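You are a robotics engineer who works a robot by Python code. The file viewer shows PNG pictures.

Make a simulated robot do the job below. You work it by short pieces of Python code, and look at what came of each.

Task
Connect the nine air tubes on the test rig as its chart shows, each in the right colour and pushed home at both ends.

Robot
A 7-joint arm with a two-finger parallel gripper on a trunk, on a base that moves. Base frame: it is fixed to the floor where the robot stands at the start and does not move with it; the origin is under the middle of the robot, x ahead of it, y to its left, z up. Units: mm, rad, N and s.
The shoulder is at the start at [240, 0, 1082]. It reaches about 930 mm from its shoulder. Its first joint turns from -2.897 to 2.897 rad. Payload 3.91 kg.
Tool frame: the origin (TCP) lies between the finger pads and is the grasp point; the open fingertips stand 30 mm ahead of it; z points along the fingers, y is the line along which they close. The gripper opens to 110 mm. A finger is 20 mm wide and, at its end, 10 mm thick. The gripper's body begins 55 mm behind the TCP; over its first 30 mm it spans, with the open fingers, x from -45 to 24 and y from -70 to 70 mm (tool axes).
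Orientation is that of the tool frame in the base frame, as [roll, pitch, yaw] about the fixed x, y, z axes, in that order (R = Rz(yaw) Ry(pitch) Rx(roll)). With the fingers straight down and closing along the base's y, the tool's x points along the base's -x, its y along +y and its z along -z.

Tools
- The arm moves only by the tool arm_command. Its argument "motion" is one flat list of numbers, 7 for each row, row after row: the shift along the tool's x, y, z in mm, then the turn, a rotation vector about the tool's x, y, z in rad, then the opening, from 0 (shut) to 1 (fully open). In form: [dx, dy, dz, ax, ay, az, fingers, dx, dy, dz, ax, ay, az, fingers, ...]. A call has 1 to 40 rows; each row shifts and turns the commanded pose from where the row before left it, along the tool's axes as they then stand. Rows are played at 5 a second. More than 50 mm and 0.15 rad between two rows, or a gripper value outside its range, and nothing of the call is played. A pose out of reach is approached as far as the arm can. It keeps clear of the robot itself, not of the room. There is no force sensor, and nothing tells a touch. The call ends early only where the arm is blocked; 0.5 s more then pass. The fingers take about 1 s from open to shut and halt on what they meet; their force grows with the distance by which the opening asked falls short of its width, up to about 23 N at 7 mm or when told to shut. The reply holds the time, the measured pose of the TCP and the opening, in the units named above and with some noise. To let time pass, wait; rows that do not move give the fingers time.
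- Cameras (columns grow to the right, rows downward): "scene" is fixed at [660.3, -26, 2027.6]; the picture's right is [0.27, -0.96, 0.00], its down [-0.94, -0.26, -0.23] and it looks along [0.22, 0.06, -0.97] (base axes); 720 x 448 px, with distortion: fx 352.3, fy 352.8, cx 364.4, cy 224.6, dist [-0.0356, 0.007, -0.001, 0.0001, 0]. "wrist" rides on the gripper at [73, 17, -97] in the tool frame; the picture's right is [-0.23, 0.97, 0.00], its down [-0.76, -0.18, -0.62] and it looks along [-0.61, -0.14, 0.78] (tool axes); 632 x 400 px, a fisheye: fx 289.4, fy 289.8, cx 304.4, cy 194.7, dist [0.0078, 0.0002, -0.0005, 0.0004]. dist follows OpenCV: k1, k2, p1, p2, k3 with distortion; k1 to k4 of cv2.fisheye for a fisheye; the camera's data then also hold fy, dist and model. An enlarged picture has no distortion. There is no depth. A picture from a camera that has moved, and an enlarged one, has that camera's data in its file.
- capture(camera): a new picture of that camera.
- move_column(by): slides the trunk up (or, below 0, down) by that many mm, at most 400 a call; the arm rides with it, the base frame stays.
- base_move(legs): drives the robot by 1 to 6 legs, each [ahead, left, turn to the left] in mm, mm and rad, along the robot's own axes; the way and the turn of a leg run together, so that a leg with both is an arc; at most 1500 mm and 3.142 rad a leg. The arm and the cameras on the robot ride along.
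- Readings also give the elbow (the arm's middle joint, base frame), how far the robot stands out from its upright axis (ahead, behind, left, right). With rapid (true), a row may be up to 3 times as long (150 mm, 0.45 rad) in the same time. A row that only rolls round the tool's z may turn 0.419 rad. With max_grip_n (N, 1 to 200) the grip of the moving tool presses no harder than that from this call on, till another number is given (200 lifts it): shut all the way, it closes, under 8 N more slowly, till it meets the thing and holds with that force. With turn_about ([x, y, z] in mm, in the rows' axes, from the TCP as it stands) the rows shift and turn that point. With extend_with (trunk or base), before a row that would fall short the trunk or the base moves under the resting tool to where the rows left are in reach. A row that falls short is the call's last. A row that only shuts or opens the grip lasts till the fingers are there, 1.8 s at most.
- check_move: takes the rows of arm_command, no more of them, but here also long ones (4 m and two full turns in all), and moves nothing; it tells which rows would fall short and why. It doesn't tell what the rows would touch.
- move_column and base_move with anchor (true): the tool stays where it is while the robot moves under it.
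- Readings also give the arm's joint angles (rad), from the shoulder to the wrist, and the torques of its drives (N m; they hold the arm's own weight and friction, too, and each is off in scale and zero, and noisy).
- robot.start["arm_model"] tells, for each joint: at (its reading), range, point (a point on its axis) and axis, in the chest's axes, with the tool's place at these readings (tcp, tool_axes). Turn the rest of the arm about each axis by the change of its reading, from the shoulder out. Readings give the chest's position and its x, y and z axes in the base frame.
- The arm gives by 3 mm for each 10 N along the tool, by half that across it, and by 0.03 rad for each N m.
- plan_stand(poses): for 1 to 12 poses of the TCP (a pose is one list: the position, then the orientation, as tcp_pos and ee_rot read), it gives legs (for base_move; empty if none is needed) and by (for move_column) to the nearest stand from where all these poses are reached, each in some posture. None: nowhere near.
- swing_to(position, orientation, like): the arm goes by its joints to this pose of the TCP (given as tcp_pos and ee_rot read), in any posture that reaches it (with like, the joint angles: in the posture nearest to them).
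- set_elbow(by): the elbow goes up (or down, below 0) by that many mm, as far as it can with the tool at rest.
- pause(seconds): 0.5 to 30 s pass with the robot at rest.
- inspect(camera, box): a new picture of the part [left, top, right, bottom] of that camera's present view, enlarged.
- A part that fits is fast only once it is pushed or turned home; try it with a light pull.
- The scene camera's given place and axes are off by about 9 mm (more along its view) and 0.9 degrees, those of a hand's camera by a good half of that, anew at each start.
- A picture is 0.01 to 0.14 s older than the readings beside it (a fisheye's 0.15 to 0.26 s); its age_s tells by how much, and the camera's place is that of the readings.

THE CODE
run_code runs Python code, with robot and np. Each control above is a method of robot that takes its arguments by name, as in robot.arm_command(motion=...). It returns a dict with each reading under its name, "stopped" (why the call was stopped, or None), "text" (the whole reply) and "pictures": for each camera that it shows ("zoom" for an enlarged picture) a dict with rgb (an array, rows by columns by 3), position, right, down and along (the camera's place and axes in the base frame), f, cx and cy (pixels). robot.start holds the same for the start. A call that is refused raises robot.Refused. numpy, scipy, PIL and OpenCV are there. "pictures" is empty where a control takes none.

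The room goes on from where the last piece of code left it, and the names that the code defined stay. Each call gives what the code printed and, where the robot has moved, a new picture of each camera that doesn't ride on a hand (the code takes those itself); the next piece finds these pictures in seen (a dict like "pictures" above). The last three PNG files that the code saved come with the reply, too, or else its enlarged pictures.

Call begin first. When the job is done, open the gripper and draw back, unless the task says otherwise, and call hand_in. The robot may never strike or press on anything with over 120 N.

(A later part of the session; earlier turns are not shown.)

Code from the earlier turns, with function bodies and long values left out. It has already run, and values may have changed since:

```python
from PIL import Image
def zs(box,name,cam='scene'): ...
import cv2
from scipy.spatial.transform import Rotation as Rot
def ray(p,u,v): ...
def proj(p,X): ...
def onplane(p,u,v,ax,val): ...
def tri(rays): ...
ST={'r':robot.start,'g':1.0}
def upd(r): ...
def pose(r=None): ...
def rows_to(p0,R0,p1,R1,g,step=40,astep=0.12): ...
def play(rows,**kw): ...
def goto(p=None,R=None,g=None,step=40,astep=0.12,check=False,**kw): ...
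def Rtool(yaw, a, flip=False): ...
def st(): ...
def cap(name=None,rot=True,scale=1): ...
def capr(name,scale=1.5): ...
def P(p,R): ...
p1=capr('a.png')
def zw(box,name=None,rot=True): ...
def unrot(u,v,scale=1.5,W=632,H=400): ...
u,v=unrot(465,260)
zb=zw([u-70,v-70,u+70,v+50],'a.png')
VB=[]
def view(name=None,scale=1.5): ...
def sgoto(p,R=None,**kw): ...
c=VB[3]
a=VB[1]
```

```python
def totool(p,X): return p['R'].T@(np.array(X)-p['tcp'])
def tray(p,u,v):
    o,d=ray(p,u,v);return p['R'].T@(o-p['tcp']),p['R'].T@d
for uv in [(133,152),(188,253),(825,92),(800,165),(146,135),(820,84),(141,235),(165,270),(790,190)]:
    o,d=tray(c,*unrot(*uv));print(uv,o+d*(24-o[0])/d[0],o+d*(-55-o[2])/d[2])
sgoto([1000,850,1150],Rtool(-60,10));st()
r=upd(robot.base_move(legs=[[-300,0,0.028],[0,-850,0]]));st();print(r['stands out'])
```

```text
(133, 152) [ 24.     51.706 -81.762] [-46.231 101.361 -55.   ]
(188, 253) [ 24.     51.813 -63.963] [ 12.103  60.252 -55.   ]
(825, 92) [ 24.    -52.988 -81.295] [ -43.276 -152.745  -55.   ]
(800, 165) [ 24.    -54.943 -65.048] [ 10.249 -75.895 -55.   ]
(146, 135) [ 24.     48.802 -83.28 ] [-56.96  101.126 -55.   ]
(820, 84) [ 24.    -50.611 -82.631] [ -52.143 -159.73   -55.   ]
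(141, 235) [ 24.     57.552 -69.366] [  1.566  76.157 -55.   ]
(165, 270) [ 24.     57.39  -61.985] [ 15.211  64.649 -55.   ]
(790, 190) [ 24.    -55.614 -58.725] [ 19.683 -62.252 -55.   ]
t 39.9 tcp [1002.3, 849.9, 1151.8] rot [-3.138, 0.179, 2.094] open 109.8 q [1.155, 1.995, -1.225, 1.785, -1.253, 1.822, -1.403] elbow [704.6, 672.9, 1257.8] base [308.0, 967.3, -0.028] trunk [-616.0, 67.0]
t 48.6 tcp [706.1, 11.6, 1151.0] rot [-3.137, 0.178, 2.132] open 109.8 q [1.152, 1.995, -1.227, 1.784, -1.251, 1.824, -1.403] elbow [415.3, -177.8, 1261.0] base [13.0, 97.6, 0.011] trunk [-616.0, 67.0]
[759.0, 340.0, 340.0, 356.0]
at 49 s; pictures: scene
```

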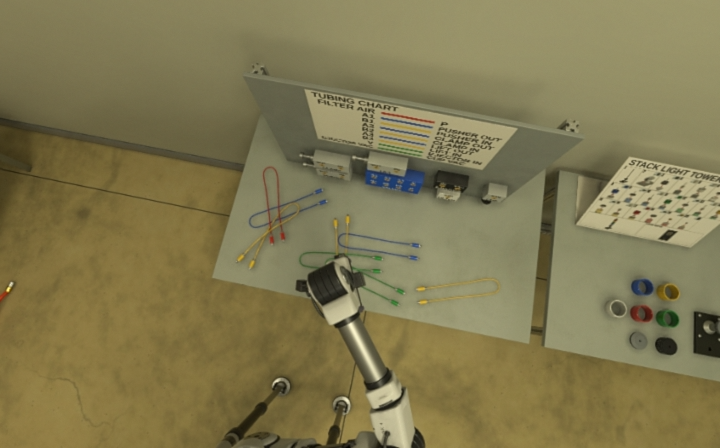

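```python
sgoto([800,-50,1300],Rtool(0,60),g=0.3);st()
sgoto([860,-50,1350],Rtool(0,90),g=0.3);st()
S=robot.capture(camera='scene')['pictures']['scene']
uv=proj(S,np.array(ST['r']['tcp_pos'])+[-130,0,0]);print(uv)
def draw_grid(z,name,pts):
    im=z['rgb'].copy()
    for X,col in pts:
        u,v=proj(z,X);cv2.circle(im,(int(round(u)),int(round(v))),2,col,-1)
    Image.fromarray(im).save(name)
g1=zs([int(uv[0]-130),int(uv[1]-110),int(uv[0]+130),int(uv[1]+110)],'a.png')
p0,R0=pose();g1['tcp'],g1['R']=p0,R0
draw_grid(g1,'a.png',[(p0+R0@np.array([0,y,z]),(255,0,0)) for y in(-100,-50,0,50,100) for z in (0,-50,-100,-150,-200,-250,-300)])
Rr=R0@Rot.from_rotvec([0,0,np.pi/2]).as_matrix()
print(goto(None,Rr,check=True))
```

```text
t 51.4 tcp [801.2, -50.3, 1299.6] rot [-3.131, 1.047, -3.135] open 33.1 q [1.307, 1.813, -0.93, 1.799, -1.765, 1.255, -2.52] elbow [373.0, -221.9, 1204.4] base [13.0, 97.5, 0.011] trunk [-616.0, 67.0]
t 52.8 tcp [860.5, -50.3, 1350.7] rot [1.741, 1.563, 1.742] open 33.1 q [1.223, 1.669, -0.967, 1.815, -2.316, 0.867, -2.325] elbow [405.4, -218.2, 1156.6] base [13.0, 97.5, 0.011] trunk [-616.0, 67.0]
[386.416 275.779]
every row is in reach
at 53 s; pictures: scene, a.png
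```

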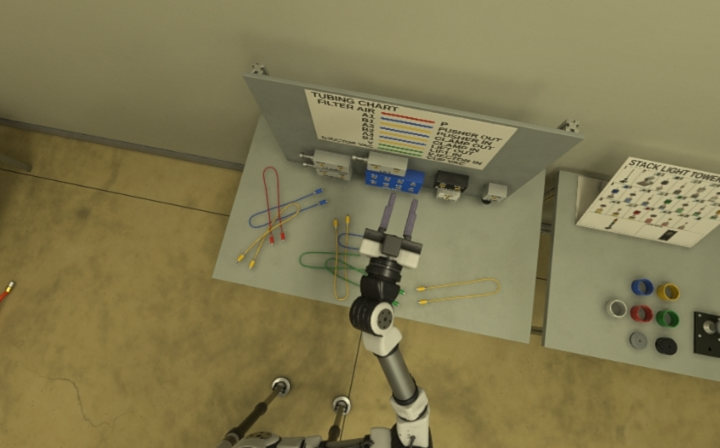

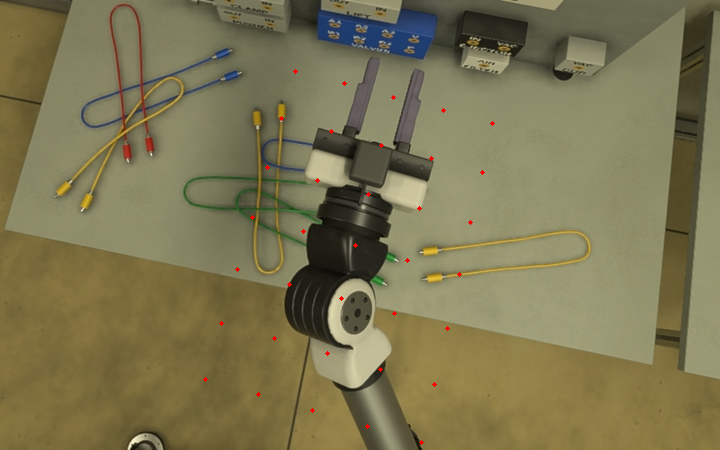

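```python
sgoto(None,Rr);st()
g2=zs([int(uv[0]-90),int(uv[1]-95),int(uv[0]+90),int(uv[1]+60)],'a.png')
p0,R0=pose();g2['tcp'],g2['R']=p0,R0
draw_grid(g2,'a.png',[(p0+R0@np.array([x,0,z]),(255,0,0)) for x in(-100,-50,0,50,100) for z in (0,-50,-100,-150,-200,-250,-300)])
print(R0)
```

```text
t 56.1 tcp [859.0, -51.0, 1349.6] rot [1.574, -0.008, 1.571] open 33.1 q [0.913, 1.353, -0.595, 1.817, -2.463, 1.175, -1.131] elbow [488.0, -164.2, 1053.7] base [13.0, 97.4, 0.011] trunk [-616.0, 67.0]
[[-0.     0.003  1.   ]
 [ 1.    -0.008  0.   ]
 [ 0.008  1.    -0.003]]
at 56 s; pictures: scene, a.png
```

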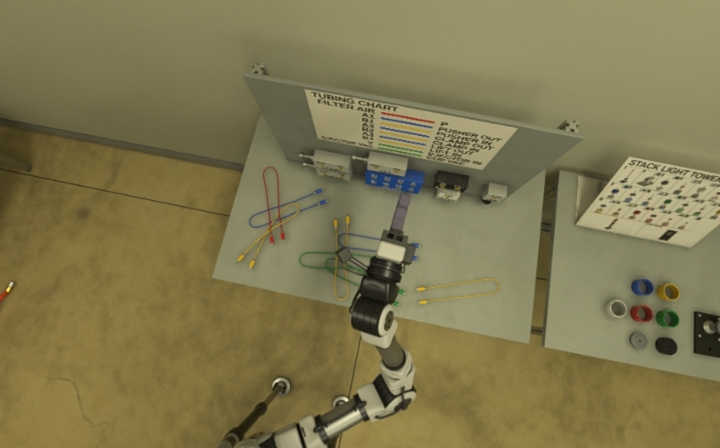

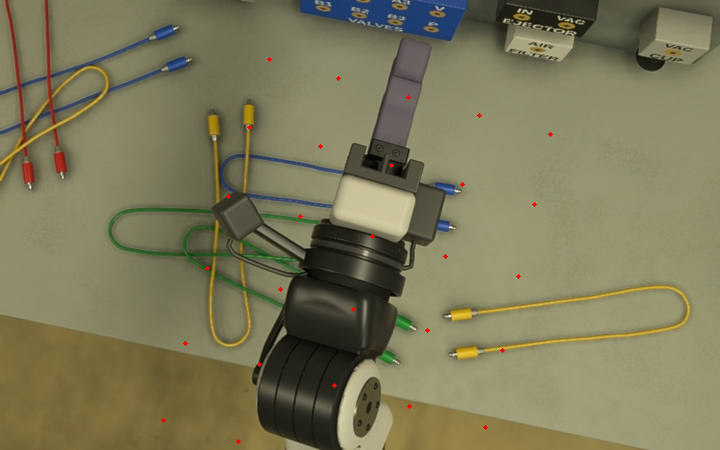

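```python
sgoto([780,0,1150],Rtool(4,35),g=1.0);st()
r=upd(robot.base_move(legs=[[200,0,0.055]]));st();print(r['stands out'])
sgoto([960,30,960],Rtool(4,40));st()
p=view('a.png')
z=zw([200,40,420,200],'b.png')
```

```text
t 59.7 tcp [781.2, 0.7, 1149.9] rot [-3.134, 0.613, -3.064] open 110.0 q [1.131, 1.6, -0.981, 1.883, -1.749, 1.644, -2.513] elbow [431.3, -206.6, 1125.2] base [13.0, 97.5, 0.011] trunk [-616.0, 67.0]
t 61.5 tcp [982.7, 49.9, 1149.5] rot [-3.135, 0.612, -3.011] open 110.0 q [1.129, 1.6, -0.979, 1.88, -1.749, 1.644, -2.513] elbow [647.3, -176.5, 1122.4] base [209.4, 106.3, 0.06] trunk [-608.0, 75.0]
[798.0, 340.0, 340.0, 387.0]
t 63.0 tcp [960.5, 30.8, 959.1] rot [-3.141, 0.7, -3.068] open 110.0 q [1.377, 1.241, -1.349, 2.187, -2.178, 1.395, -2.454] elbow [569.5, -199.1, 990.6] base [210.5, 110.2, 0.066] trunk [-616.0, 67.0]
at 63 s; pictures: scene, a.png, b.png
```

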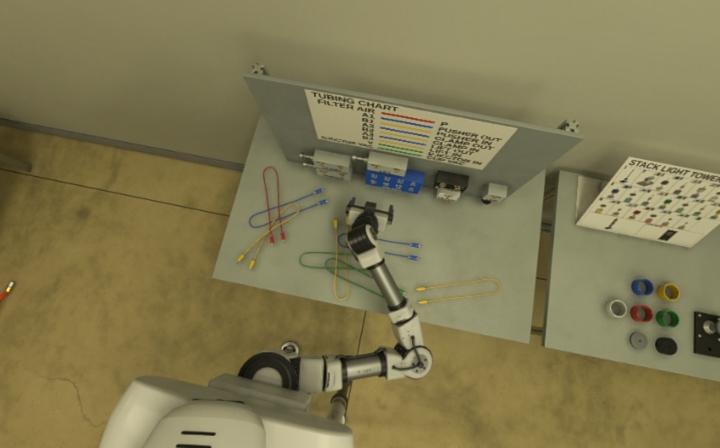

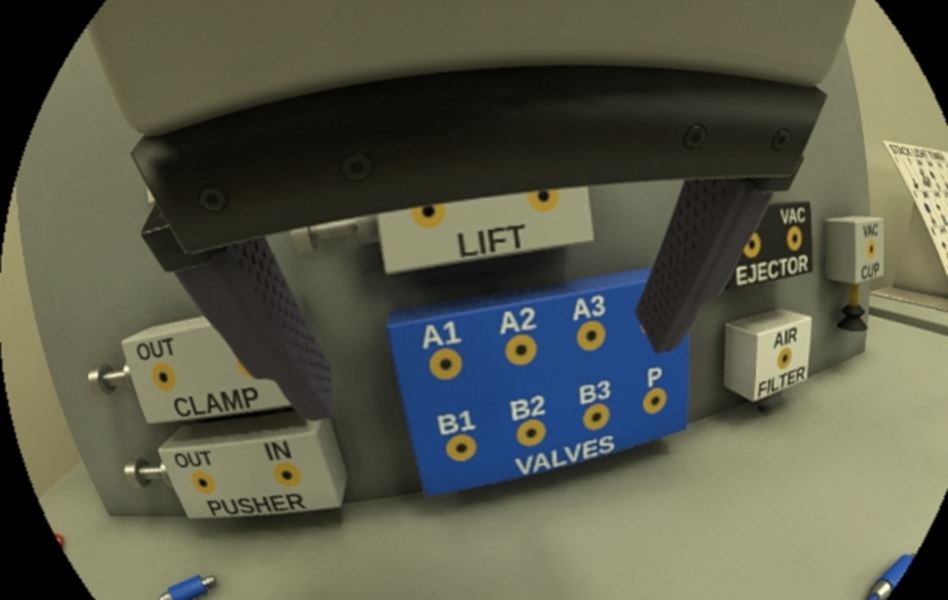

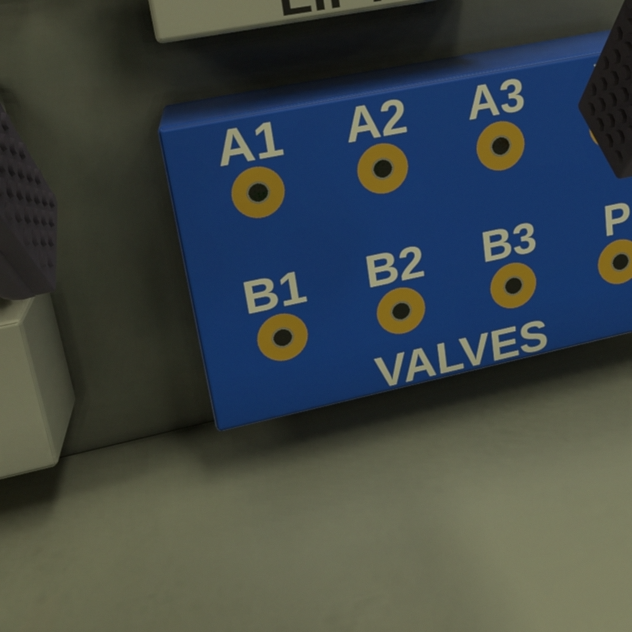

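```python
upd(robot.pause(seconds=1));
CV=[view()]
def Rroll(R,deg): return R@Rot.from_rotvec([0,0,np.radians(deg)]).as_matrix()
plan=[([940,30,1080],Rtool(4,40)),([960,200,1000],Rtool(10,30)),([960,250,1050],Rtool(-25,35)),([980,120,930],Rroll(Rtool(4,25),15)),
      ([980,-100,980],Rroll(Rtool(4,45),-25)),([960,-250,1000],Rtool(30,35)),([960,-280,1000],Rtool(-10,40)),([900,-150,1100],Rroll(Rtool(0,55),-45)),([1000,-30,1040],Rtool(4,50))]
for q,R in plan:
    if sgoto(q,R) is not None:
        upd(robot.pause(seconds=0.5));CV.append(view());st()
def sheet(ps,name,cols=3,sc=0.8):
    ims=[cv2.resize(p['rgb'][::-1,::-1],None,fx=sc,fy=sc,interpolation=cv2.INTER_AREA) for p in ps]
    while len(ims)%cols: ims.append(ims[0]*0)
    Image.fromarray(np.vstack([np.hstack(ims[i:i+cols]) for i in range(0,len(ims),cols)])).save(name)
sheet(CV,'a.png')
```

```text
t 65.7 tcp [938.9, 31.9, 1080.4] rot [3.141, 0.696, -3.078] open 110.0 q [1.319, 1.421, -1.079, 2.176, -1.916, 1.559, -2.409] elbow [587.6, -209.4, 1064.0] base [210.5, 110.2, 0.066] trunk [-616.0, 67.0]
t 67.6 tcp [959.6, 198.5, 1000.7] rot [-3.138, 0.523, -2.967] open 110.0 q [0.929, 1.438, -1.288, 2.098, -1.993, 1.597, -2.176] elbow [705.6, -128.9, 1065.3] base [210.5, 110.2, 0.066] trunk [-620.0, 63.0]
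t 69.7 tcp [961.2, 250.0, 1051.1] rot [3.139, 0.609, 2.706] open 110.0 q [0.668, 1.78, -1.403, 1.974, -1.913, 1.772, -1.396] elbow [756.3, -45.0, 1188.7] base [210.5, 110.2, 0.066] trunk [-620.0, 63.0]
t 71.6 tcp [978.9, 119.9, 929.3] rot [3.021, 0.426, 2.922] open 110.0 q [1.093, 1.538, -1.522, 2.019, -1.932, 1.365, -1.936] elbow [664.9, -167.3, 1096.0] base [210.5, 110.2, 0.066] trunk [-620.0, 63.0]
t 74.2 tcp [982.8, -99.0, 980.4] rot [-2.751, 0.694, -2.493] open 110.0 q [1.588, 1.752, -1.641, 1.979, -1.815, 0.726, -3.012] elbow [498.3, -229.5, 1168.4] base [210.5, 110.2, 0.066] trunk [-620.0, 63.0]
NOT MOVED: would fall short: row 1, 2, 3, 4 (row 1: joint 7 at its end (1 is at the shoulder); short by 33.0 mm and 0.07 rad; another posture of the arm reaches the last pose; with extend_with the robot looks for a place from which the rows are in reach)
t 76.4 tcp [959.0, -277.8, 999.2] rot [-3.138, 0.701, 2.964] open 110.0 q [1.677, 1.744, -1.604, 1.656, -1.587, 0.843, -2.855] elbow [466.4, -234.3, 1169.3] base [210.5, 110.2, 0.066] trunk [-620.0, 63.0]
NOT MOVED: would fall short: row 3, 4, 5, 6, 7, 8 (row 3: joint 7 at its end (1 is at the shoulder); short by 7.0 mm and 0.035 rad; another posture of the arm reaches the last pose; with extend_with the robot looks for a place from which the rows are in reach)
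t 78.8 tcp [999.4, -33.3, 1039.7] rot [3.139, 0.876, -3.073] open 110.0 q [1.511, 1.808, -1.539, 2.054, -1.927, 0.777, -2.344] elbow [527.9, -219.1, 1190.4] base [210.5, 110.2, 0.066] trunk [-620.0, 63.0]
at 79 s; pictures: scene, a.png
```

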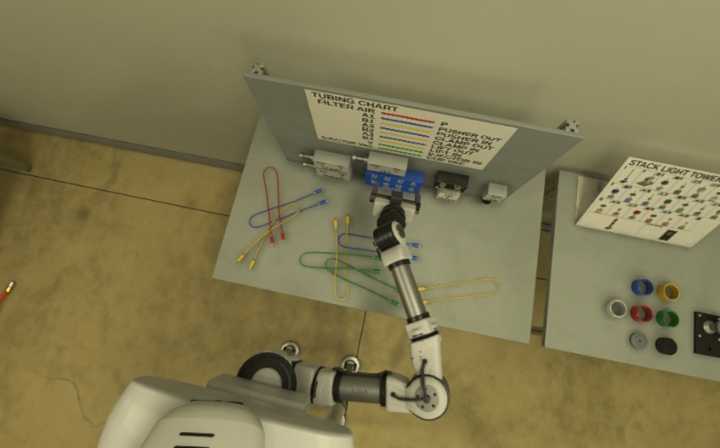

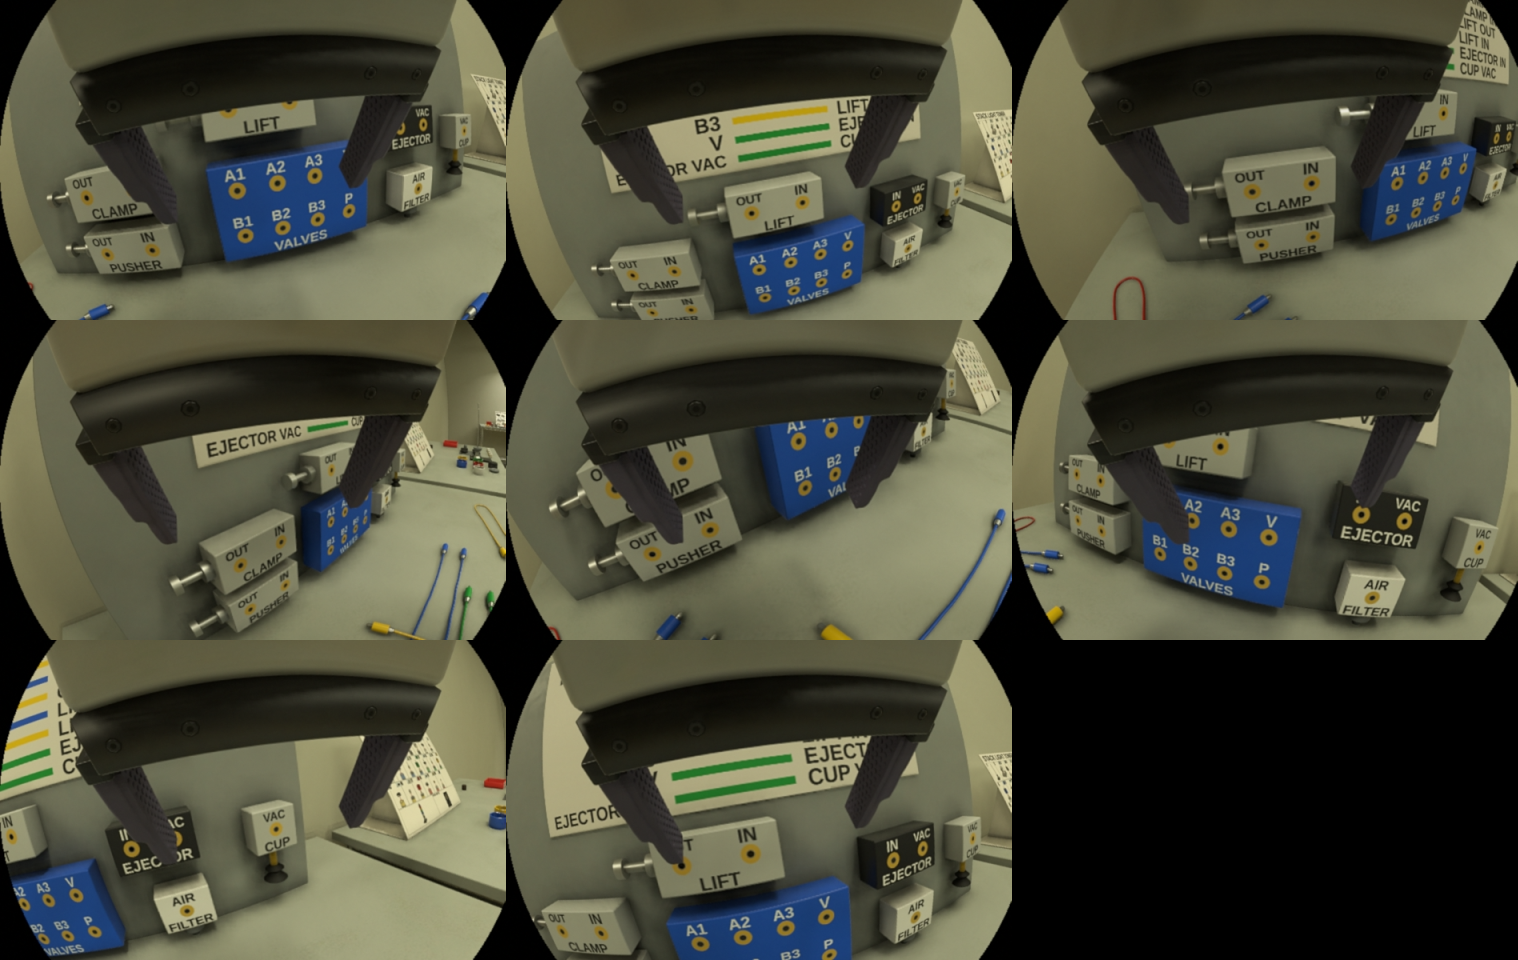

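```python
def sh(u,v):
    i=int(v//320)*3+int(u//506);return ray(CV[i],*unrot(u%506,v%320,0.8))
man={'A1':[(237,190),(759,269),(1397,183),(700,944)],'A2':[(277,183),(790,262),(1422,178),(743,937)],'A3':[(314,175),(820,254),(1229,529),(786,927)],'V':[(848,245),(1268,537),(826,916),(76,895)],
'B1':[(245,236),(764,297),(1160,553),(1391,219)],'B2':[(282,227),(793,290),(1190,564)],'B3':[(318,219),(821,282),(1224,573)],'P':[(349,211),(847,273),(1261,582),(94,931)],
'LO':[(751,213),(681,866),(330,470)],'LI':[(802,203),(750,854),(1444,114),(1220,446)],'CO':[(86,198),(632,275),(1252,191),(240,565)],'CI':[(675,271),(1312,183),(281,542),(682,461)],
'PO':[(107,254),(1261,246),(250,608)],'PI':[(152,250),(1315,237),(710,529),(285,585)],'EI':[(896,206),(893,860),(131,848),(1360,514)],'EV':[(917,199),(922,848),(1404,521),(423,124)],
'FA':[(416,188),(908,247),(1372,597),(187,911)],'CV':[(956,192),(1479,547),(276,829),(973,838)]}
PORT={}
for k,v in man.items():
    X,e=tri([sh(*uv) for uv in v]);PORT[k]=X;print(k,X,e)
A=np.array(list(PORT.values()));print(np.polyfit(A[:,1],A[:,0],1))
```

```text
A1 [1074.134   50.979  914.153] [0.58, 0.88, 0.67, 0.9]
A2 [1079.407    7.444  912.414] [0.59, 0.34, 1.0, 0.76]
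A3 [1082.976  -36.715  913.461] [0.61, 1.16, 1.87, 0.35]
V [1084.341  -80.095  915.253] [1.28, 0.54, 1.48, 1.92]
B1 [1075.394   51.697  859.376] [1.46, 0.52, 2.81, 1.39]
B2 [1079.746    7.96   858.763] [0.42, 0.67, 0.98]
B3 [1081.584  -36.279  859.321] [1.36, 0.54, 1.66]
P [1084.768  -79.576  860.114] [2.84, 0.74, 0.47, 2.97]
LO [1075.692   47.073  998.026] [0.74, 0.6, 0.52]
LI [1078.497  -17.464  998.182] [0.64, 0.99, 2.03, 2.77]
CO [1060.756  226.249  934.853] [0.09, 0.54, 0.67, 0.83]
CI [1066.491  161.676  933.696] [0.93, 0.39, 1.31, 0.97]
PO [1060.526  226.595  859.905] [0.88, 1.52, 0.65]
PI [1065.38   161.903  859.484] [0.63, 2.11, 1.07, 1.68]
EI [1090.982 -167.854  953.983] [1.67, 2.02, 2.99, 0.7]
EV [1094.158 -216.356  952.103] [1.36, 0.81, 2.16, 0.89]
FA [1097.963 -207.777  857.806] [2.35, 1.91, 1.22, 1.15]
CV [1104.989 -340.442  931.862] [2.39, 1.42, 2.4, 1.58]
[  -0.078 1078.826]
at 79 s; pictures: none, as the robot has not moved
```

```python
from scipy.optimize import least_squares
from scipy import ndimage as ndi
L=[]
for i in range(6):
    r=upd(robot.pause(seconds=0.5));pp=cap()
    L.append(list(r['tcp_pos'])+list(r['ee_rot'])+list(pp['position'])+list(pp['along']))
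print(np.array(L))
YAW=np.arctan(0.078)
def axes_rig():
    n=np.array([np.cos(YAW),np.sin(YAW),0]);u=np.array([-np.sin(YAW),np.cos(YAW),0]);return n,u,np.array([0,0,1.])
def rectify(p,X,e1,e2,half,res,h2=None):
    h2=h2 or half
    a=np.arange(-half,half+1e-6,res);b=np.arange(-h2,h2+1e-6,res);A,B=np.meshgrid(a,b)
    Pts=X+A[...,None]*e1+B[...,None]*e2
    uv=proj(p,Pts.reshape(-1,3)).reshape(len(b),len(a),2).astype(np.float32)
    return cv2.remap(p['rgb'],uv[...,0],uv[...,1],cv2.INTER_CUBIC,borderValue=(0,0,0)),A,B
def findring(p,X,half=16,res=0.25,dbg=None):
    n,u,z=axes_rig()
    im,A,B=rectify(p,X,-u,-z,half,res);f=im.astype(float)
    o=(f[...,0]-f[...,2])/(f[...,0]+f[...,2]+25)
    m=(o>0.40)&(f[...,0]>55)
    lab,nl=ndi.label(m)
    if nl==0:return None
    k=1+np.argmax(ndi.sum(m,lab,range(1,nl+1)));m=ndi.binary_fill_holes(lab==k)
    cs,_=cv2.findContours(m.astype(np.uint8),cv2.RETR_EXTERNAL,cv2.CHAIN_APPROX_NONE);c=max(cs,key=len)[:,0,:]*res-half
    if len(c)<20:return None
    s=least_squares(lambda x:np.hypot(c[:,0]-x[0],c[:,1]-x[1])-x[2],[c[:,0].mean(),c[:,1].mean(),9])
    if dbg is not None: dbg.append(im)
    return X-u*s.x[0]-z*s.x[1],s.x[2],np.sqrt(np.mean(s.fun**2))
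OBS=[];dbg=[]
for i,p in enumerate(CV):
    for k,X in PORT.items():
        uv=proj(p,X)
        if not(15<uv[0]<617 and 12<uv[1]<388):continue
        d=[];f=findring(p,X,dbg=d)
        if f and f[2]<0.45 and 7.5<f[1]<10.5:
            OBS.append((i,k,proj(p,f[0]),f[1],f[2]));dbg+=d
print(len(OBS),np.median([o[3] for o in OBS]),np.median([o[4] for o in OBS]))
while len(dbg)%12:dbg.append(dbg[0]*0)
Image.fromarray(np.vstack([np.hstack(dbg[i:i+12]) for i in range(0,len(dbg),12)])).save('a.png')
```

```text
[[ 999.4    -33.3   1039.7      3.136    0.873   -3.071  876.9    -25.    1047.4      0.997   -0.072   -0.038]
 [ 999.4    -33.3   1039.7      3.136    0.873   -3.071  876.9    -25.    1047.4      0.997   -0.072   -0.038]
 [ 999.4    -33.3   1039.7      3.136    0.873   -3.071  876.9    -25.    1047.4      0.997   -0.072   -0.038]
 [ 999.4    -33.3   1039.7      3.136    0.873   -3.071  876.9    -25.    1047.4      0.997   -0.072   -0.038]
 [ 999.4    -33.3   1039.7      3.136    0.873   -3.071  876.9    -25.    1047.4      0.997   -0.072   -0.038]
 [ 999.4    -33.3   1039.7      3.136    0.873   -3.071  876.9    -25.    1047.4      0.997   -0.072   -0.038]]
33 7.981484391425561 0.11227362163814422
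at 82 s; pictures: scene, a.png
```

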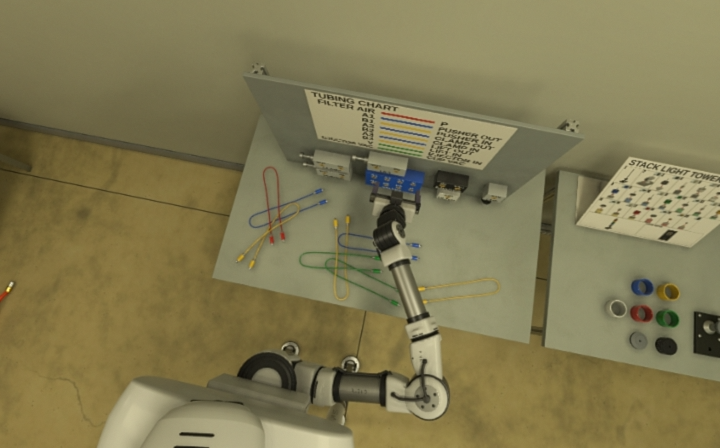

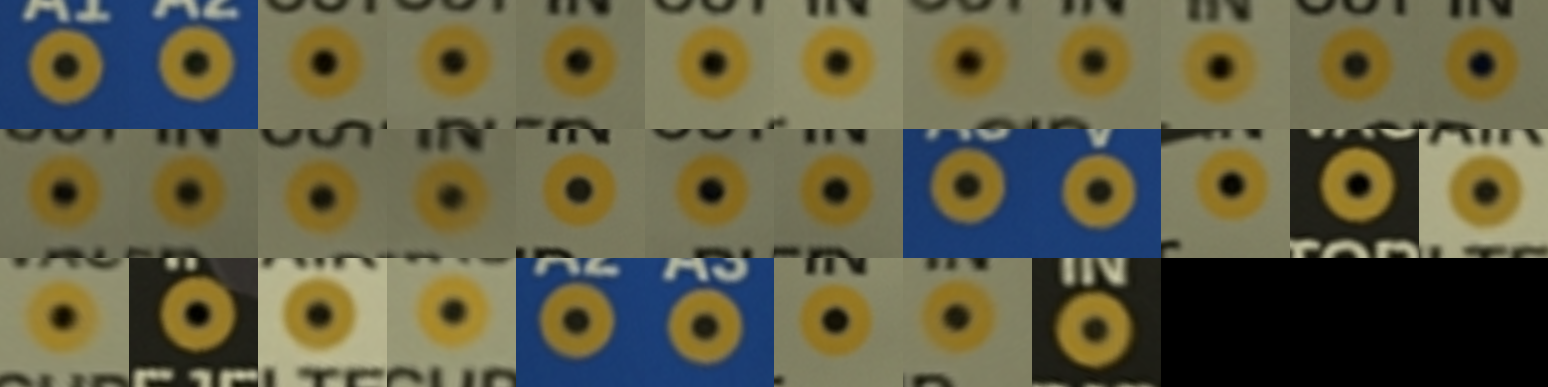

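```python
def collect(views,ports):
    O=[]
    for i,p in enumerate(views):
        for k,X in ports.items():
            uv=proj(p,X)
            if not(15<uv[0]<617 and 12<uv[1]<388):continue
            f=findring(p,X)
            if f and f[2]<0.3 and 6.5<f[1]<10.5: O.append((i,k,proj(p,f[0]),f[1],f[2]))
    return O
OBS=collect(CV,PORT);print(len(OBS))
def camR(p): return np.stack([p['right'],p['down'],p['along']],1)
for p in CV[:4]:
    print(p['R'].T@(p['position']-p['tcp']),(p['R'].T@camR(p)).T.ravel())
def orth(M):
    U,_,Vt=np.linalg.svd(M);return U@Vt
C0=np.mean([p['R'].T@(p['position']-p['tcp']) for p in CV],0);CR0=orth(np.mean([p['R'].T@camR(p) for p in CV],0));print(C0,CR0)
def withcam(p,pos,Rm):
    q=dict(p);q['position']=pos;q['right'],q['down'],q['along']=Rm.T;return q
def corr(p,x,e=np.zeros(6)):
    # x: mount error in camera axes (shift, turn); e: per-view error in base axes
    Rm=orth(camR(p));return withcam(p,p['position']+Rm@x[:3]+e[:3],Rot.from_rotvec(e[3:]).as_matrix()@Rm@Rot.from_rotvec(x[3:6]).as_matrix())
names=list(PORT)
def ba(views,OBS,sp=0.4,sr=0.002):
    nv=len(views)
    def unpack(x):
        yaw,d=x[6],x[7];n=np.array([np.cos(yaw),np.sin(yaw),0]);u=np.array([-np.sin(yaw),np.cos(yaw),0])
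        P={k:n*d+u*x[8+2*j]+np.array([0,0,x[9+2*j]]) for j,k in enumerate(names)}
        return P,x[8+2*len(names):].reshape(nv,6)
    def res(x):
        P,E=unpack(x);cs=[corr(views[i],x[:6],E[i]) for i in range(nv)]
        r=[(proj(cs[i],P[k])-uv)/0.15 for i,k,uv,_,_ in OBS]
        return np.concatenate(r+[(E[:,:3]/sp).ravel(),(E[:,3:]/sr).ravel(),x[:3]/4,x[3:6]/0.008])
    n,u,z=axes_rig()
    x0=np.concatenate([np.zeros(6),[YAW,np.mean([X@n for X in PORT.values()])],np.ravel([[PORT[k]@u,PORT[k][2]] for k in names]),np.zeros(6*nv)])
    s=least_squares(res,x0,x_scale='jac');P,E=unpack(s.x)
    cov=np.linalg.inv(s.jac.T@s.jac)
    print('rms px',0.15*np.sqrt(np.mean(s.fun[:2*len(OBS)]**2)));print('mount',s.x[:3],s.x[3:6]*1000,'+-',np.sqrt(np.diag(cov))[:3],np.sqrt(np.diag(cov))[3:6]*1000);print('yaw,d',s.x[6:8]);print(E*[1,1,1,1e3,1e3,1e3])
    return s.x,P
xb,Pn=ba(CV,OBS)
for j,k in enumerate(names):print(k,Pn[k],xb[8+2*j:10+2*j])
```

```text
47
[ 72.131  16.298 -97.593] [-0.229  0.973  0.001 -0.762 -0.178 -0.623 -0.606 -0.144  0.782]
[ 71.825  14.987 -98.049] [-0.228  0.974 -0.    -0.76  -0.178 -0.624 -0.608 -0.142  0.781]
[ 72.081  16.729 -97.718] [-0.227  0.974 -0.002 -0.76  -0.179 -0.625 -0.608 -0.141  0.781]
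[ 71.936  16.211 -99.14 ] [-0.227  0.974  0.001 -0.762 -0.177 -0.624 -0.607 -0.142  0.782]
[ 71.559  16.414 -98.318] [[-0.228 -0.762 -0.606]
 [ 0.974 -0.178 -0.142]
 [-0.    -0.623  0.783]]
Traceback (most recent call last):
  File "code24", line 40, in <module>
    xb,Pn=ba(CV,OBS)
          ~~^^^^^^^^
  File "code24", line 37, in ba
    cov=np.linalg.inv(s.jac.T@s.jac)
numpy.linalg.LinAlgError: Singular matrix
at 82 s; pictures: none, as the robot has not moved
```

```python
def findring(p,X,half=16,res=0.25,dbg=None):
    n,u,z=axes_rig()
    im,A,B=rectify(p,X,-u,-z,half,res);f=im.astype(float)
    o=(f[...,0]-f[...,2])/(f[...,0]+f[...,2]+25)
    m=(o>0.36)&(f[...,0]>45)
    lab,nl=ndi.label(m)
    if nl==0:return None
    k=1+np.argmax(ndi.sum(m,lab,range(1,nl+1)));m=ndi.binary_fill_holes(lab==k)
    if m.sum()*res*res<60:return None
    cx,cy=A[m].mean(),B[m].mean()
    g=f[...,0]-f[...,2]
    for it in range(2):
        th=np.linspace(0,2*np.pi,48,endpoint=False);rr=np.arange(5.5,12.1,0.1)
        xs=(cx+np.cos(th)[:,None]*rr+half)/res;ys=(cy+np.sin(th)[:,None]*rr+half)/res
        prof=ndi.map_coordinates(g,[ys,xs],order=1,mode='nearest')
        hi=np.median(prof[:,5:12]);lo=np.median(prof[:,-8:]);mid=(hi+lo)/2
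        if hi-lo<15:return None
        pts=[]
        for t,pr in zip(th,prof):
            j=np.where((pr[8:-1]>=mid)&(pr[9:]<mid))[0]
            if len(j):
                j=j[0]+8;r=rr[j]+0.1*(pr[j]-mid)/(pr[j]-pr[j+1]);pts.append((cx+r*np.cos(t),cy+r*np.sin(t)))
        if len(pts)<30:return None
        c=np.array(pts)
        s=least_squares(lambda x:np.hypot(c[:,0]-x[0],c[:,1]-x[1])-x[2],[cx,cy,9],loss='soft_l1',f_scale=0.15);cx,cy=s.x[:2]
    if dbg is not None: dbg.append(im)
    return X-u*s.x[0]-z*s.x[1],s.x[2],np.sqrt(np.mean(s.fun**2))+(0.3 if len(pts)<44 else 0)
OBS=collect(CV,PORT);print(len(OBS),np.median([o[3] for o in OBS]),{k:sum(o[1]==k for o in OBS) for k in names})
xb,Pn=ba(CV,OBS)
for j,k in enumerate(names):print(k,Pn[k],xb[8+2*j:10+2*j])
```

```text
87 8.960499944258462 {'A1': 6, 'A2': 6, 'A3': 6, 'V': 5, 'B1': 5, 'B2': 6, 'B3': 5, 'P': 5, 'LO': 2, 'LI': 4, 'CO': 6, 'CI': 6, 'PO': 5, 'PI': 5, 'EI': 3, 'EV': 4, 'FA': 5, 'CV': 3}
rms px 0.025750647942113174
mount [ 2.502 -1.959  2.33 ] [ 1.211  2.058 -9.995] +- [0.772 1.163 0.977] [1.222 1.557 1.408]
yaw,d [   0.084 1077.567]
[[-0.154 -0.05   0.424 -0.16  -1.135 -0.115]
 [ 0.053  0.466  0.19   0.696 -0.562  0.69 ]
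 [ 0.05  -0.253 -0.016 -0.899  0.364 -0.674]
 [-0.023  0.127 -0.047  0.835  0.259 -0.165]
 [-0.182 -0.179 -0.022 -0.871 -0.247 -0.877]
 [-0.075  0.174 -0.373  1.222  0.803  0.441]
 [-0.091 -0.106 -0.079 -0.527  1.476  0.409]
 [ 0.422 -0.178 -0.077 -1.153 -0.333  0.557]]
A1 [1076.887   53.521  911.705] [-37.411 911.705]
A2 [1080.59     9.73   911.662] [-81.358 911.662]
A3 [1084.286  -33.983  911.593] [-125.227  911.593]
V [1087.967  -77.51   911.553] [-168.909  911.553]
B1 [1076.884   53.556  856.856] [-37.375 856.856]
B2 [1080.586    9.778  856.806] [-81.31  856.806]
B3 [1084.281  -33.919  856.798] [-125.163  856.798]
P [1087.959  -77.42   856.713] [-168.819  856.713]
LO [1077.24    49.341  996.505] [-41.605 996.505]
LI [1082.617  -14.242  996.457] [-105.415  996.457]
CO [1062.099  228.386  931.932] [138.078 931.932]
CI [1067.483  164.717  931.864] [ 74.183 931.864]
PO [1062.103  228.345  857.038] [138.037 857.038]
PI [1067.479  164.774  856.984] [ 74.24  856.984]
EI [1095.444 -165.929  951.356] [-257.644  951.356]
EV [1099.635 -215.492  951.345] [-307.384  951.345]
FA [1098.793 -205.536  856.628] [-297.392  856.628]
CV [1110.126 -339.548  931.254] [-431.883  931.254]
at 82 s; pictures: none, as the robot has not moved
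```

```python
YAW=xb[6];D0=xb[7]
UZ={k:np.array(xb[8+2*j:10+2*j]) for j,k in enumerate(names)}
cen=np.mean(list(UZ.values()),0)
UZ={k:cen+(v-cen)*1.0028 for k,v in UZ.items()}
n_,u_,z_=axes_rig();RR=np.stack([n_,u_,z_],1);RO=n_*(D0+0.7)
def rb(s,u,z): return RO+RR@np.array([s,u,z],float)
def br(X): return (np.array(X)-RO)@RR
PORT={k:rb(0,*v) for k,v in UZ.items()}
for k in names:print(k,UZ[k])
MX=xb[:6].copy()
def cview(name=None,scale=1.5):
    p=view(name,scale);q=corr(p,MX);q['raw']=p;return q
TV=[]
for q,R in [([900,-150,1020],Rtool(0,-15)),([880,50,1020],Rtool(0,-15)),([860,300,1020],Rtool(0,-15)),([950,300,1000],Rtool(-20,-15))]:
    if sgoto(q,R) is not None:
        upd(robot.pause(seconds=0.5));TV.append(cview());st()
sheet(TV,'a.png',cols=2,sc=1.2)
```

```text
A1 [-37.229 911.717]
A2 [-81.299 911.674]
A3 [-125.291  911.605]
V [-169.095  911.564]
B1 [-37.193 856.714]
B2 [-81.251 856.664]
B3 [-125.227  856.656]
P [-169.005  856.571]
LO [-41.435 996.754]
LI [-105.424  996.706]
CO [138.752 932.001]
CI [ 74.677 931.933]
PO [138.71  856.897]
PI [ 74.734 856.843]
EI [-258.079  951.479]
EV [-307.958  951.468]
FA [-297.938  856.486]
CV [-432.805  931.32 ]
t 84.8 tcp [898.4, -148.8, 1022.3] rot [-3.141, -0.263, 3.141] open 110.0 q [1.306, 1.892, -1.632, 1.463, -1.192, 1.806, -2.93] elbow [594.0, -190.5, 1217.2] base [210.5, 110.2, 0.066] trunk [-620.0, 63.0]
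t 86.8 tcp [879.9, 50.4, 1018.9] rot [3.14, -0.263, 3.141] open 110.0 q [1.147, 1.937, -1.574, 1.805, -1.044, 1.688, -2.436] elbow [637.5, -155.6, 1235.1] base [210.5, 110.2, 0.066] trunk [-620.0, 63.0]
t 89.1 tcp [859.7, 298.6, 1018.2] rot [3.14, -0.263, 3.141] open 110.0 q [0.621, 1.915, -1.562, 1.778, -0.986, 1.604, -1.934] elbow [757.5, -25.9, 1227.4] base [210.5, 110.2, 0.066] trunk [-620.0, 63.0]
t 90.7 tcp [953.0, 301.4, 1002.7] rot [-3.139, -0.257, 2.791] open 110.0 q [0.517, 1.88, -1.67, 1.463, -1.004, 1.574, -1.82] elbow [775.6, 6.0, 1210.8] base [210.5, 110.2, 0.066] trunk [-620.0, 63.0]
at 91 s; pictures: scene, a.png
```

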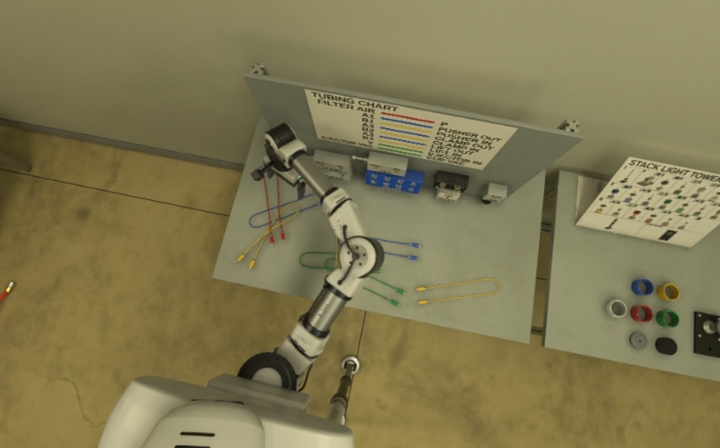

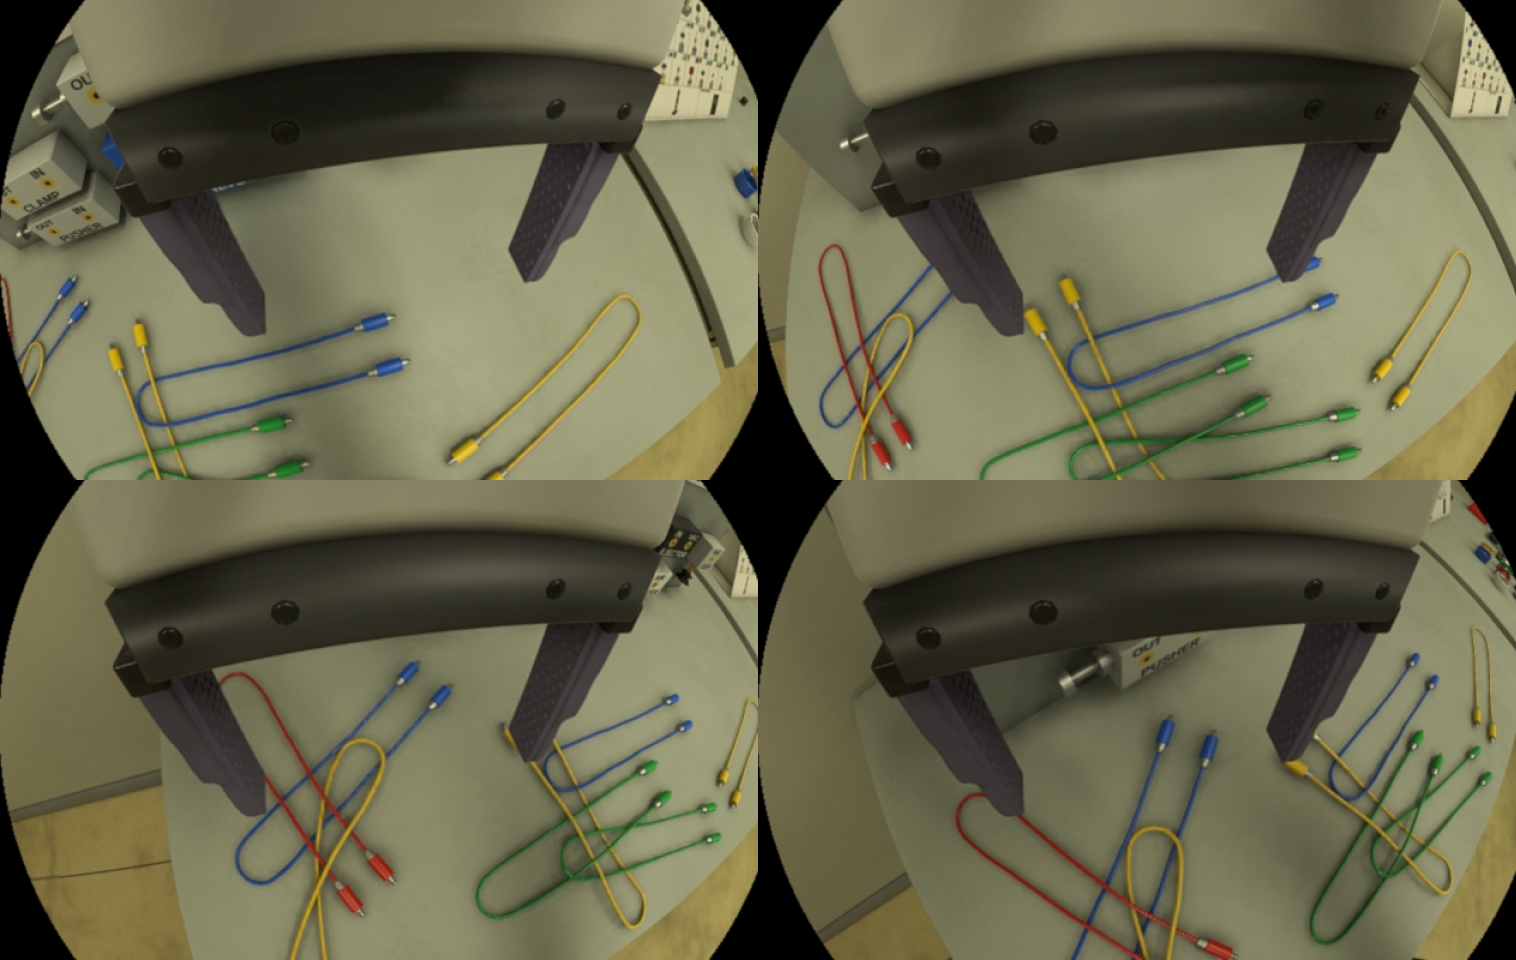

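```python
def czoom(p,X=None,half=53,box=None,name=None):
    raw=p['raw']
    if box is None:
        u,v=proj(p,X);u=np.clip(u,half,632-half);v=np.clip(v,half,400-half);box=[u-half,v-half,u+half,v+half]
    z=zw(box,name)
    M=camR(p)@orth(camR(raw)).T
    q=withcam(z,p['position'],M@orth(camR(z)));q['tcp'],q['R']=p['tcp'],p['R'];return q
sgoto([830,280,980],Rtool(0,-15));upd(robot.pause(seconds=0.5));p=cview()
za=czoom(p,[810,370,805],half=70,name='a.png')
zb=czoom(p,[765,355,808],half=50,name='b.png');print(zb['f'],zb['rgb'].shape)
sgoto([810,60,1000],Rtool(0,-15));upd(robot.pause(seconds=0.5));p=cview()
zc=czoom(p,[800,60,805],half=100,name='c.png')
```

```text
1219.5 (632, 632, 3)
at 94 s; pictures: scene, a.png, b.png, c.png
```

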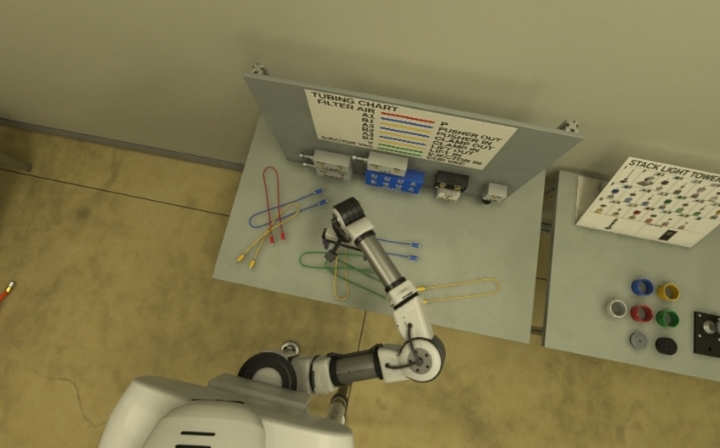

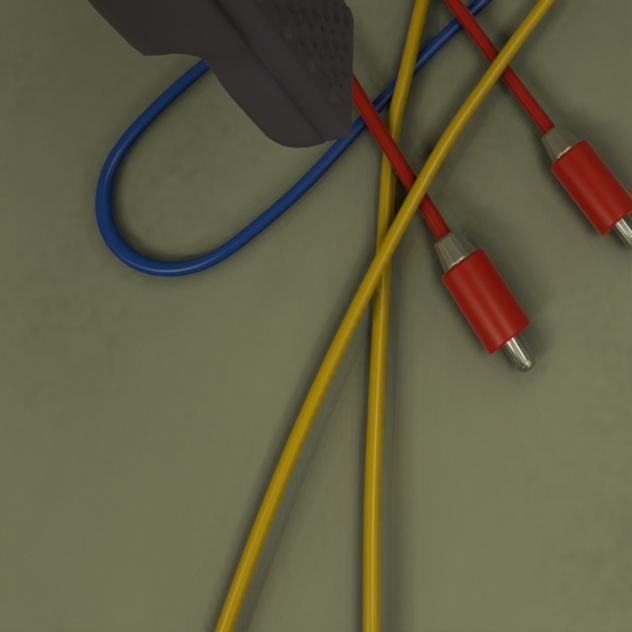

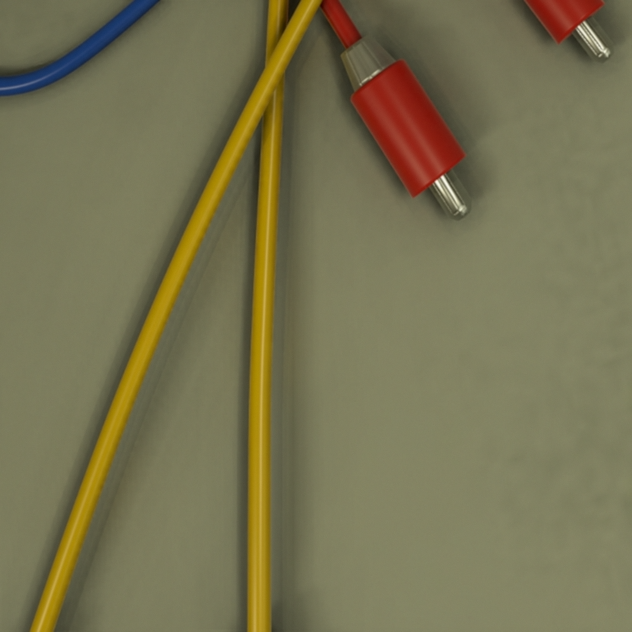

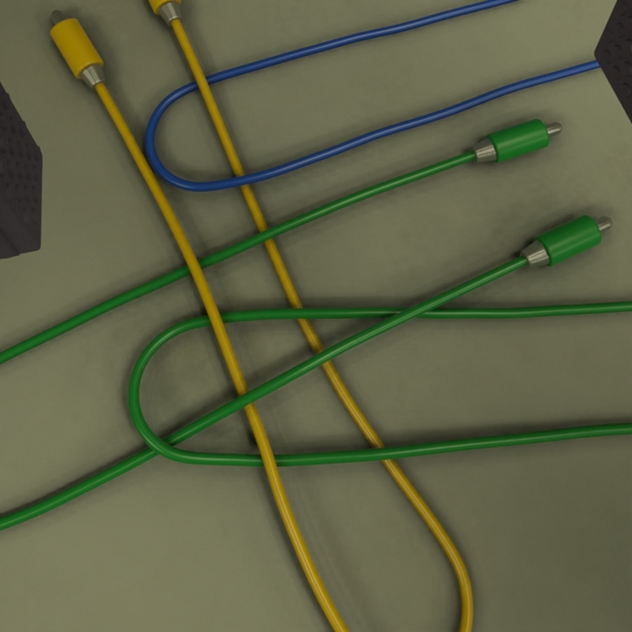

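```python
def colmask(rgb,col):
    f=cv2.GaussianBlur(rgb.astype(np.float32),(0,0),0.8);R,G,B=f[...,0],f[...,1],f[...,2];S=R+G+B+15
    if col=='r': return (R-G)/S-0.14
    if col=='b': return (B-R)/S-0.06
    if col=='g': return np.minimum((G-R)/S-0.13,(G-B)/S-0.05)
    if col=='y': return np.minimum((G-B)/S-0.235,(R-G)/S-0.02)
def circ(c,d,r,n=48):
    a=np.cross(d,[0,0,1.]);a=a/np.linalg.norm(a) if np.linalg.norm(a)>1e-6 else np.array([1.,0,0]);b=np.cross(d,a);t=np.linspace(0,2*np.pi,n,endpoint=False)
    return c+r*(np.cos(t)[:,None]*a+np.sin(t)[:,None]*b)
from scipy.spatial import ConvexHull
def hull(z,c,d,r,L):
    uv=proj(z,np.vstack([circ(c+d*L/2,d,r),circ(c-d*L/2,d,r)]));return ConvexHull(uv)
def sdist(h,pts): return (pts@h.equations[:,:2].T+h.equations[:,2]).max(1)
def blobcontour(z,col,c,r=7):
    s=colmask(z['rgb'],col);m=(s>0).astype(np.uint8)
    pxmm=z['f']/np.linalg.norm(c-z['position']);k=int(pxmm*6.2)|1
    mo=cv2.morphologyEx(m,cv2.MORPH_OPEN,cv2.getStructuringElement(cv2.MORPH_ELLIPSE,(k,k)))
    lab,nl=ndi.label(mo)
    if nl==0:return None
    uv=proj(z,c);cs=ndi.center_of_mass(mo,lab,range(1,nl+1));j=int(np.argmin([np.hypot(b-uv[0],a-uv[1]) for a,b in cs]))
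    core=(lab==j+1).astype(np.uint8);k2=int(pxmm*3.2)|1
    mm=m&cv2.dilate(core,cv2.getStructuringElement(cv2.MORPH_ELLIPSE,(k2,k2)))
    con,_=cv2.findContours(mm,cv2.RETR_EXTERNAL,cv2.CHAIN_APPROX_NONE);con=max(con,key=len)[:,0,:].astype(float)
    # sub-pixel: one Newton step on the score
    gy,gx=np.gradient(s);xi,yi=con[:,0].astype(int),con[:,1].astype(int);g=np.stack([gx[yi,xi],gy[yi,xi]],1);n2=(g**2).sum(1)+1e-9
    stp=-(s[yi,xi]/n2)[:,None]*g;ok=(np.linalg.norm(stp,axis=1)<1.6)&(xi>1)&(yi>1)&(xi<s.shape[1]-2)&(yi<s.shape[0]-2)
    return (con+stp)[ok],np.array(cs[j][::-1])
def dvec(yaw,pit): return np.array([np.cos(yaw)*np.cos(pit),np.sin(yaw)*np.cos(pit),np.sin(pit)])
def drawplug(z,c,d,im=None,col=(255,255,255)):
    im=z['rgb'].copy() if im is None else im
    for cc,r,L in [(c,PR,PL),(c+d*(PL/2+NL/2),2.75,NL)]:
        h=hull(z,cc,d,r,L);cv2.polylines(im,[np.round(h.points[h.vertices]*8).astype(np.int32)],True,col,1,cv2.LINE_AA,3)
    return im
PR,PL,NL=7,24,11
X0=onplane(TV[0],*unrot(376,322,1.2),2,808);print(X0)
ZV=[]
for q,R in [([900,-120,900],Rtool(-10,-10)),([880,-110,900],Rtool(-80,10)),([880,-200,920],Rtool(-40,-20))]:
    if sgoto(q,R) is not None:
        upd(robot.pause(seconds=0.5));p=cview();ZV.append(czoom(p,X0,half=53))
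Image.fromarray(np.hstack([z['rgb'][::-1,::-1] for z in ZV])).save('a.png')
```

```text
[ 914.07  -148.073  808.   ]
at 103 s; pictures: scene, a.png
```

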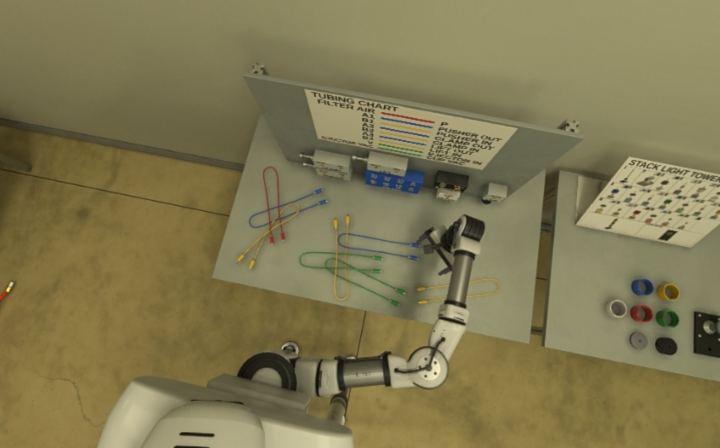

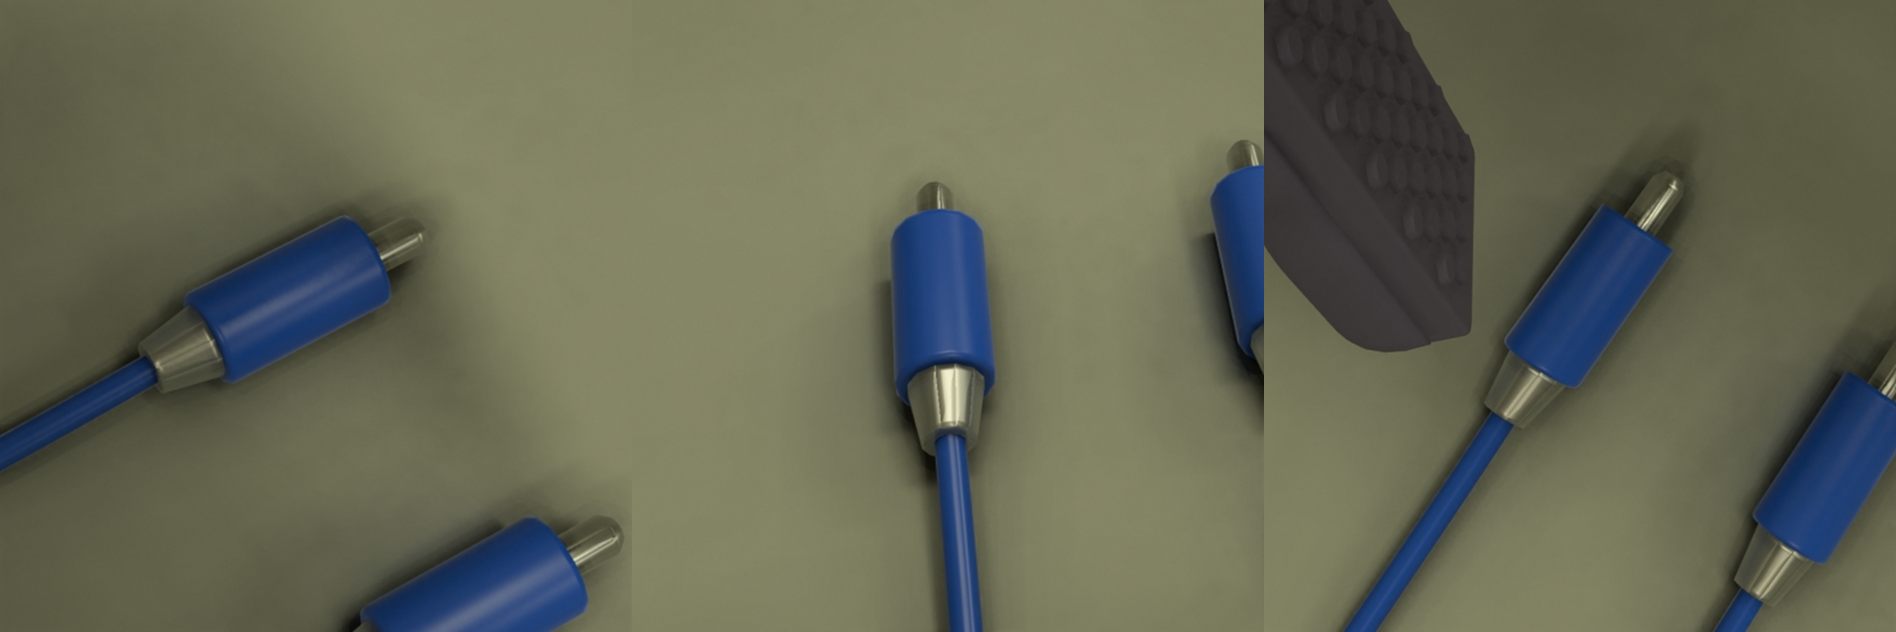

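```python
cons=[blobcontour(z,'b',X0) for z in ZV]
def res(x):
    out=[]
    for i,(z,(con,_)) in enumerate(zip(ZV,cons)):
        out.append(sdist(hull(z,x[:3],dvec(x[3],x[4]),x[5],x[6]),con+x[7+2*i:9+2*i]))
    return np.concatenate(out+[x[7:]*0.3])
s=least_squares(res,list(X0)+[-1.4,0,7,24]+[0]*6,loss='cauchy',f_scale=1.0,x_scale=[1,1,1,.05,.05,1,1]+[5]*6);print(s.x,np.median(np.abs(s.fun)))
c=s.x[:3];d=dvec(*s.x[3:5]);PR,PL=s.x[5:7]
ims=[]
for z,(con,_) in zip(ZV,cons):
    im=drawplug(z,c,d)
    for q in con[::3]: im[int(q[1]),int(q[0])]=(255,0,0)
    ims.append(im[::-1,::-1])
Image.fromarray(np.hstack(ims)).save('a.png')
```

```text
[ 912.385 -142.493  824.579   -1.463    0.037    5.892   21.58     1.218   17.286  -13.855   54.732   24.416  -19.98 ] 0.19773959067737223
at 103 s; pictures: a.png
```

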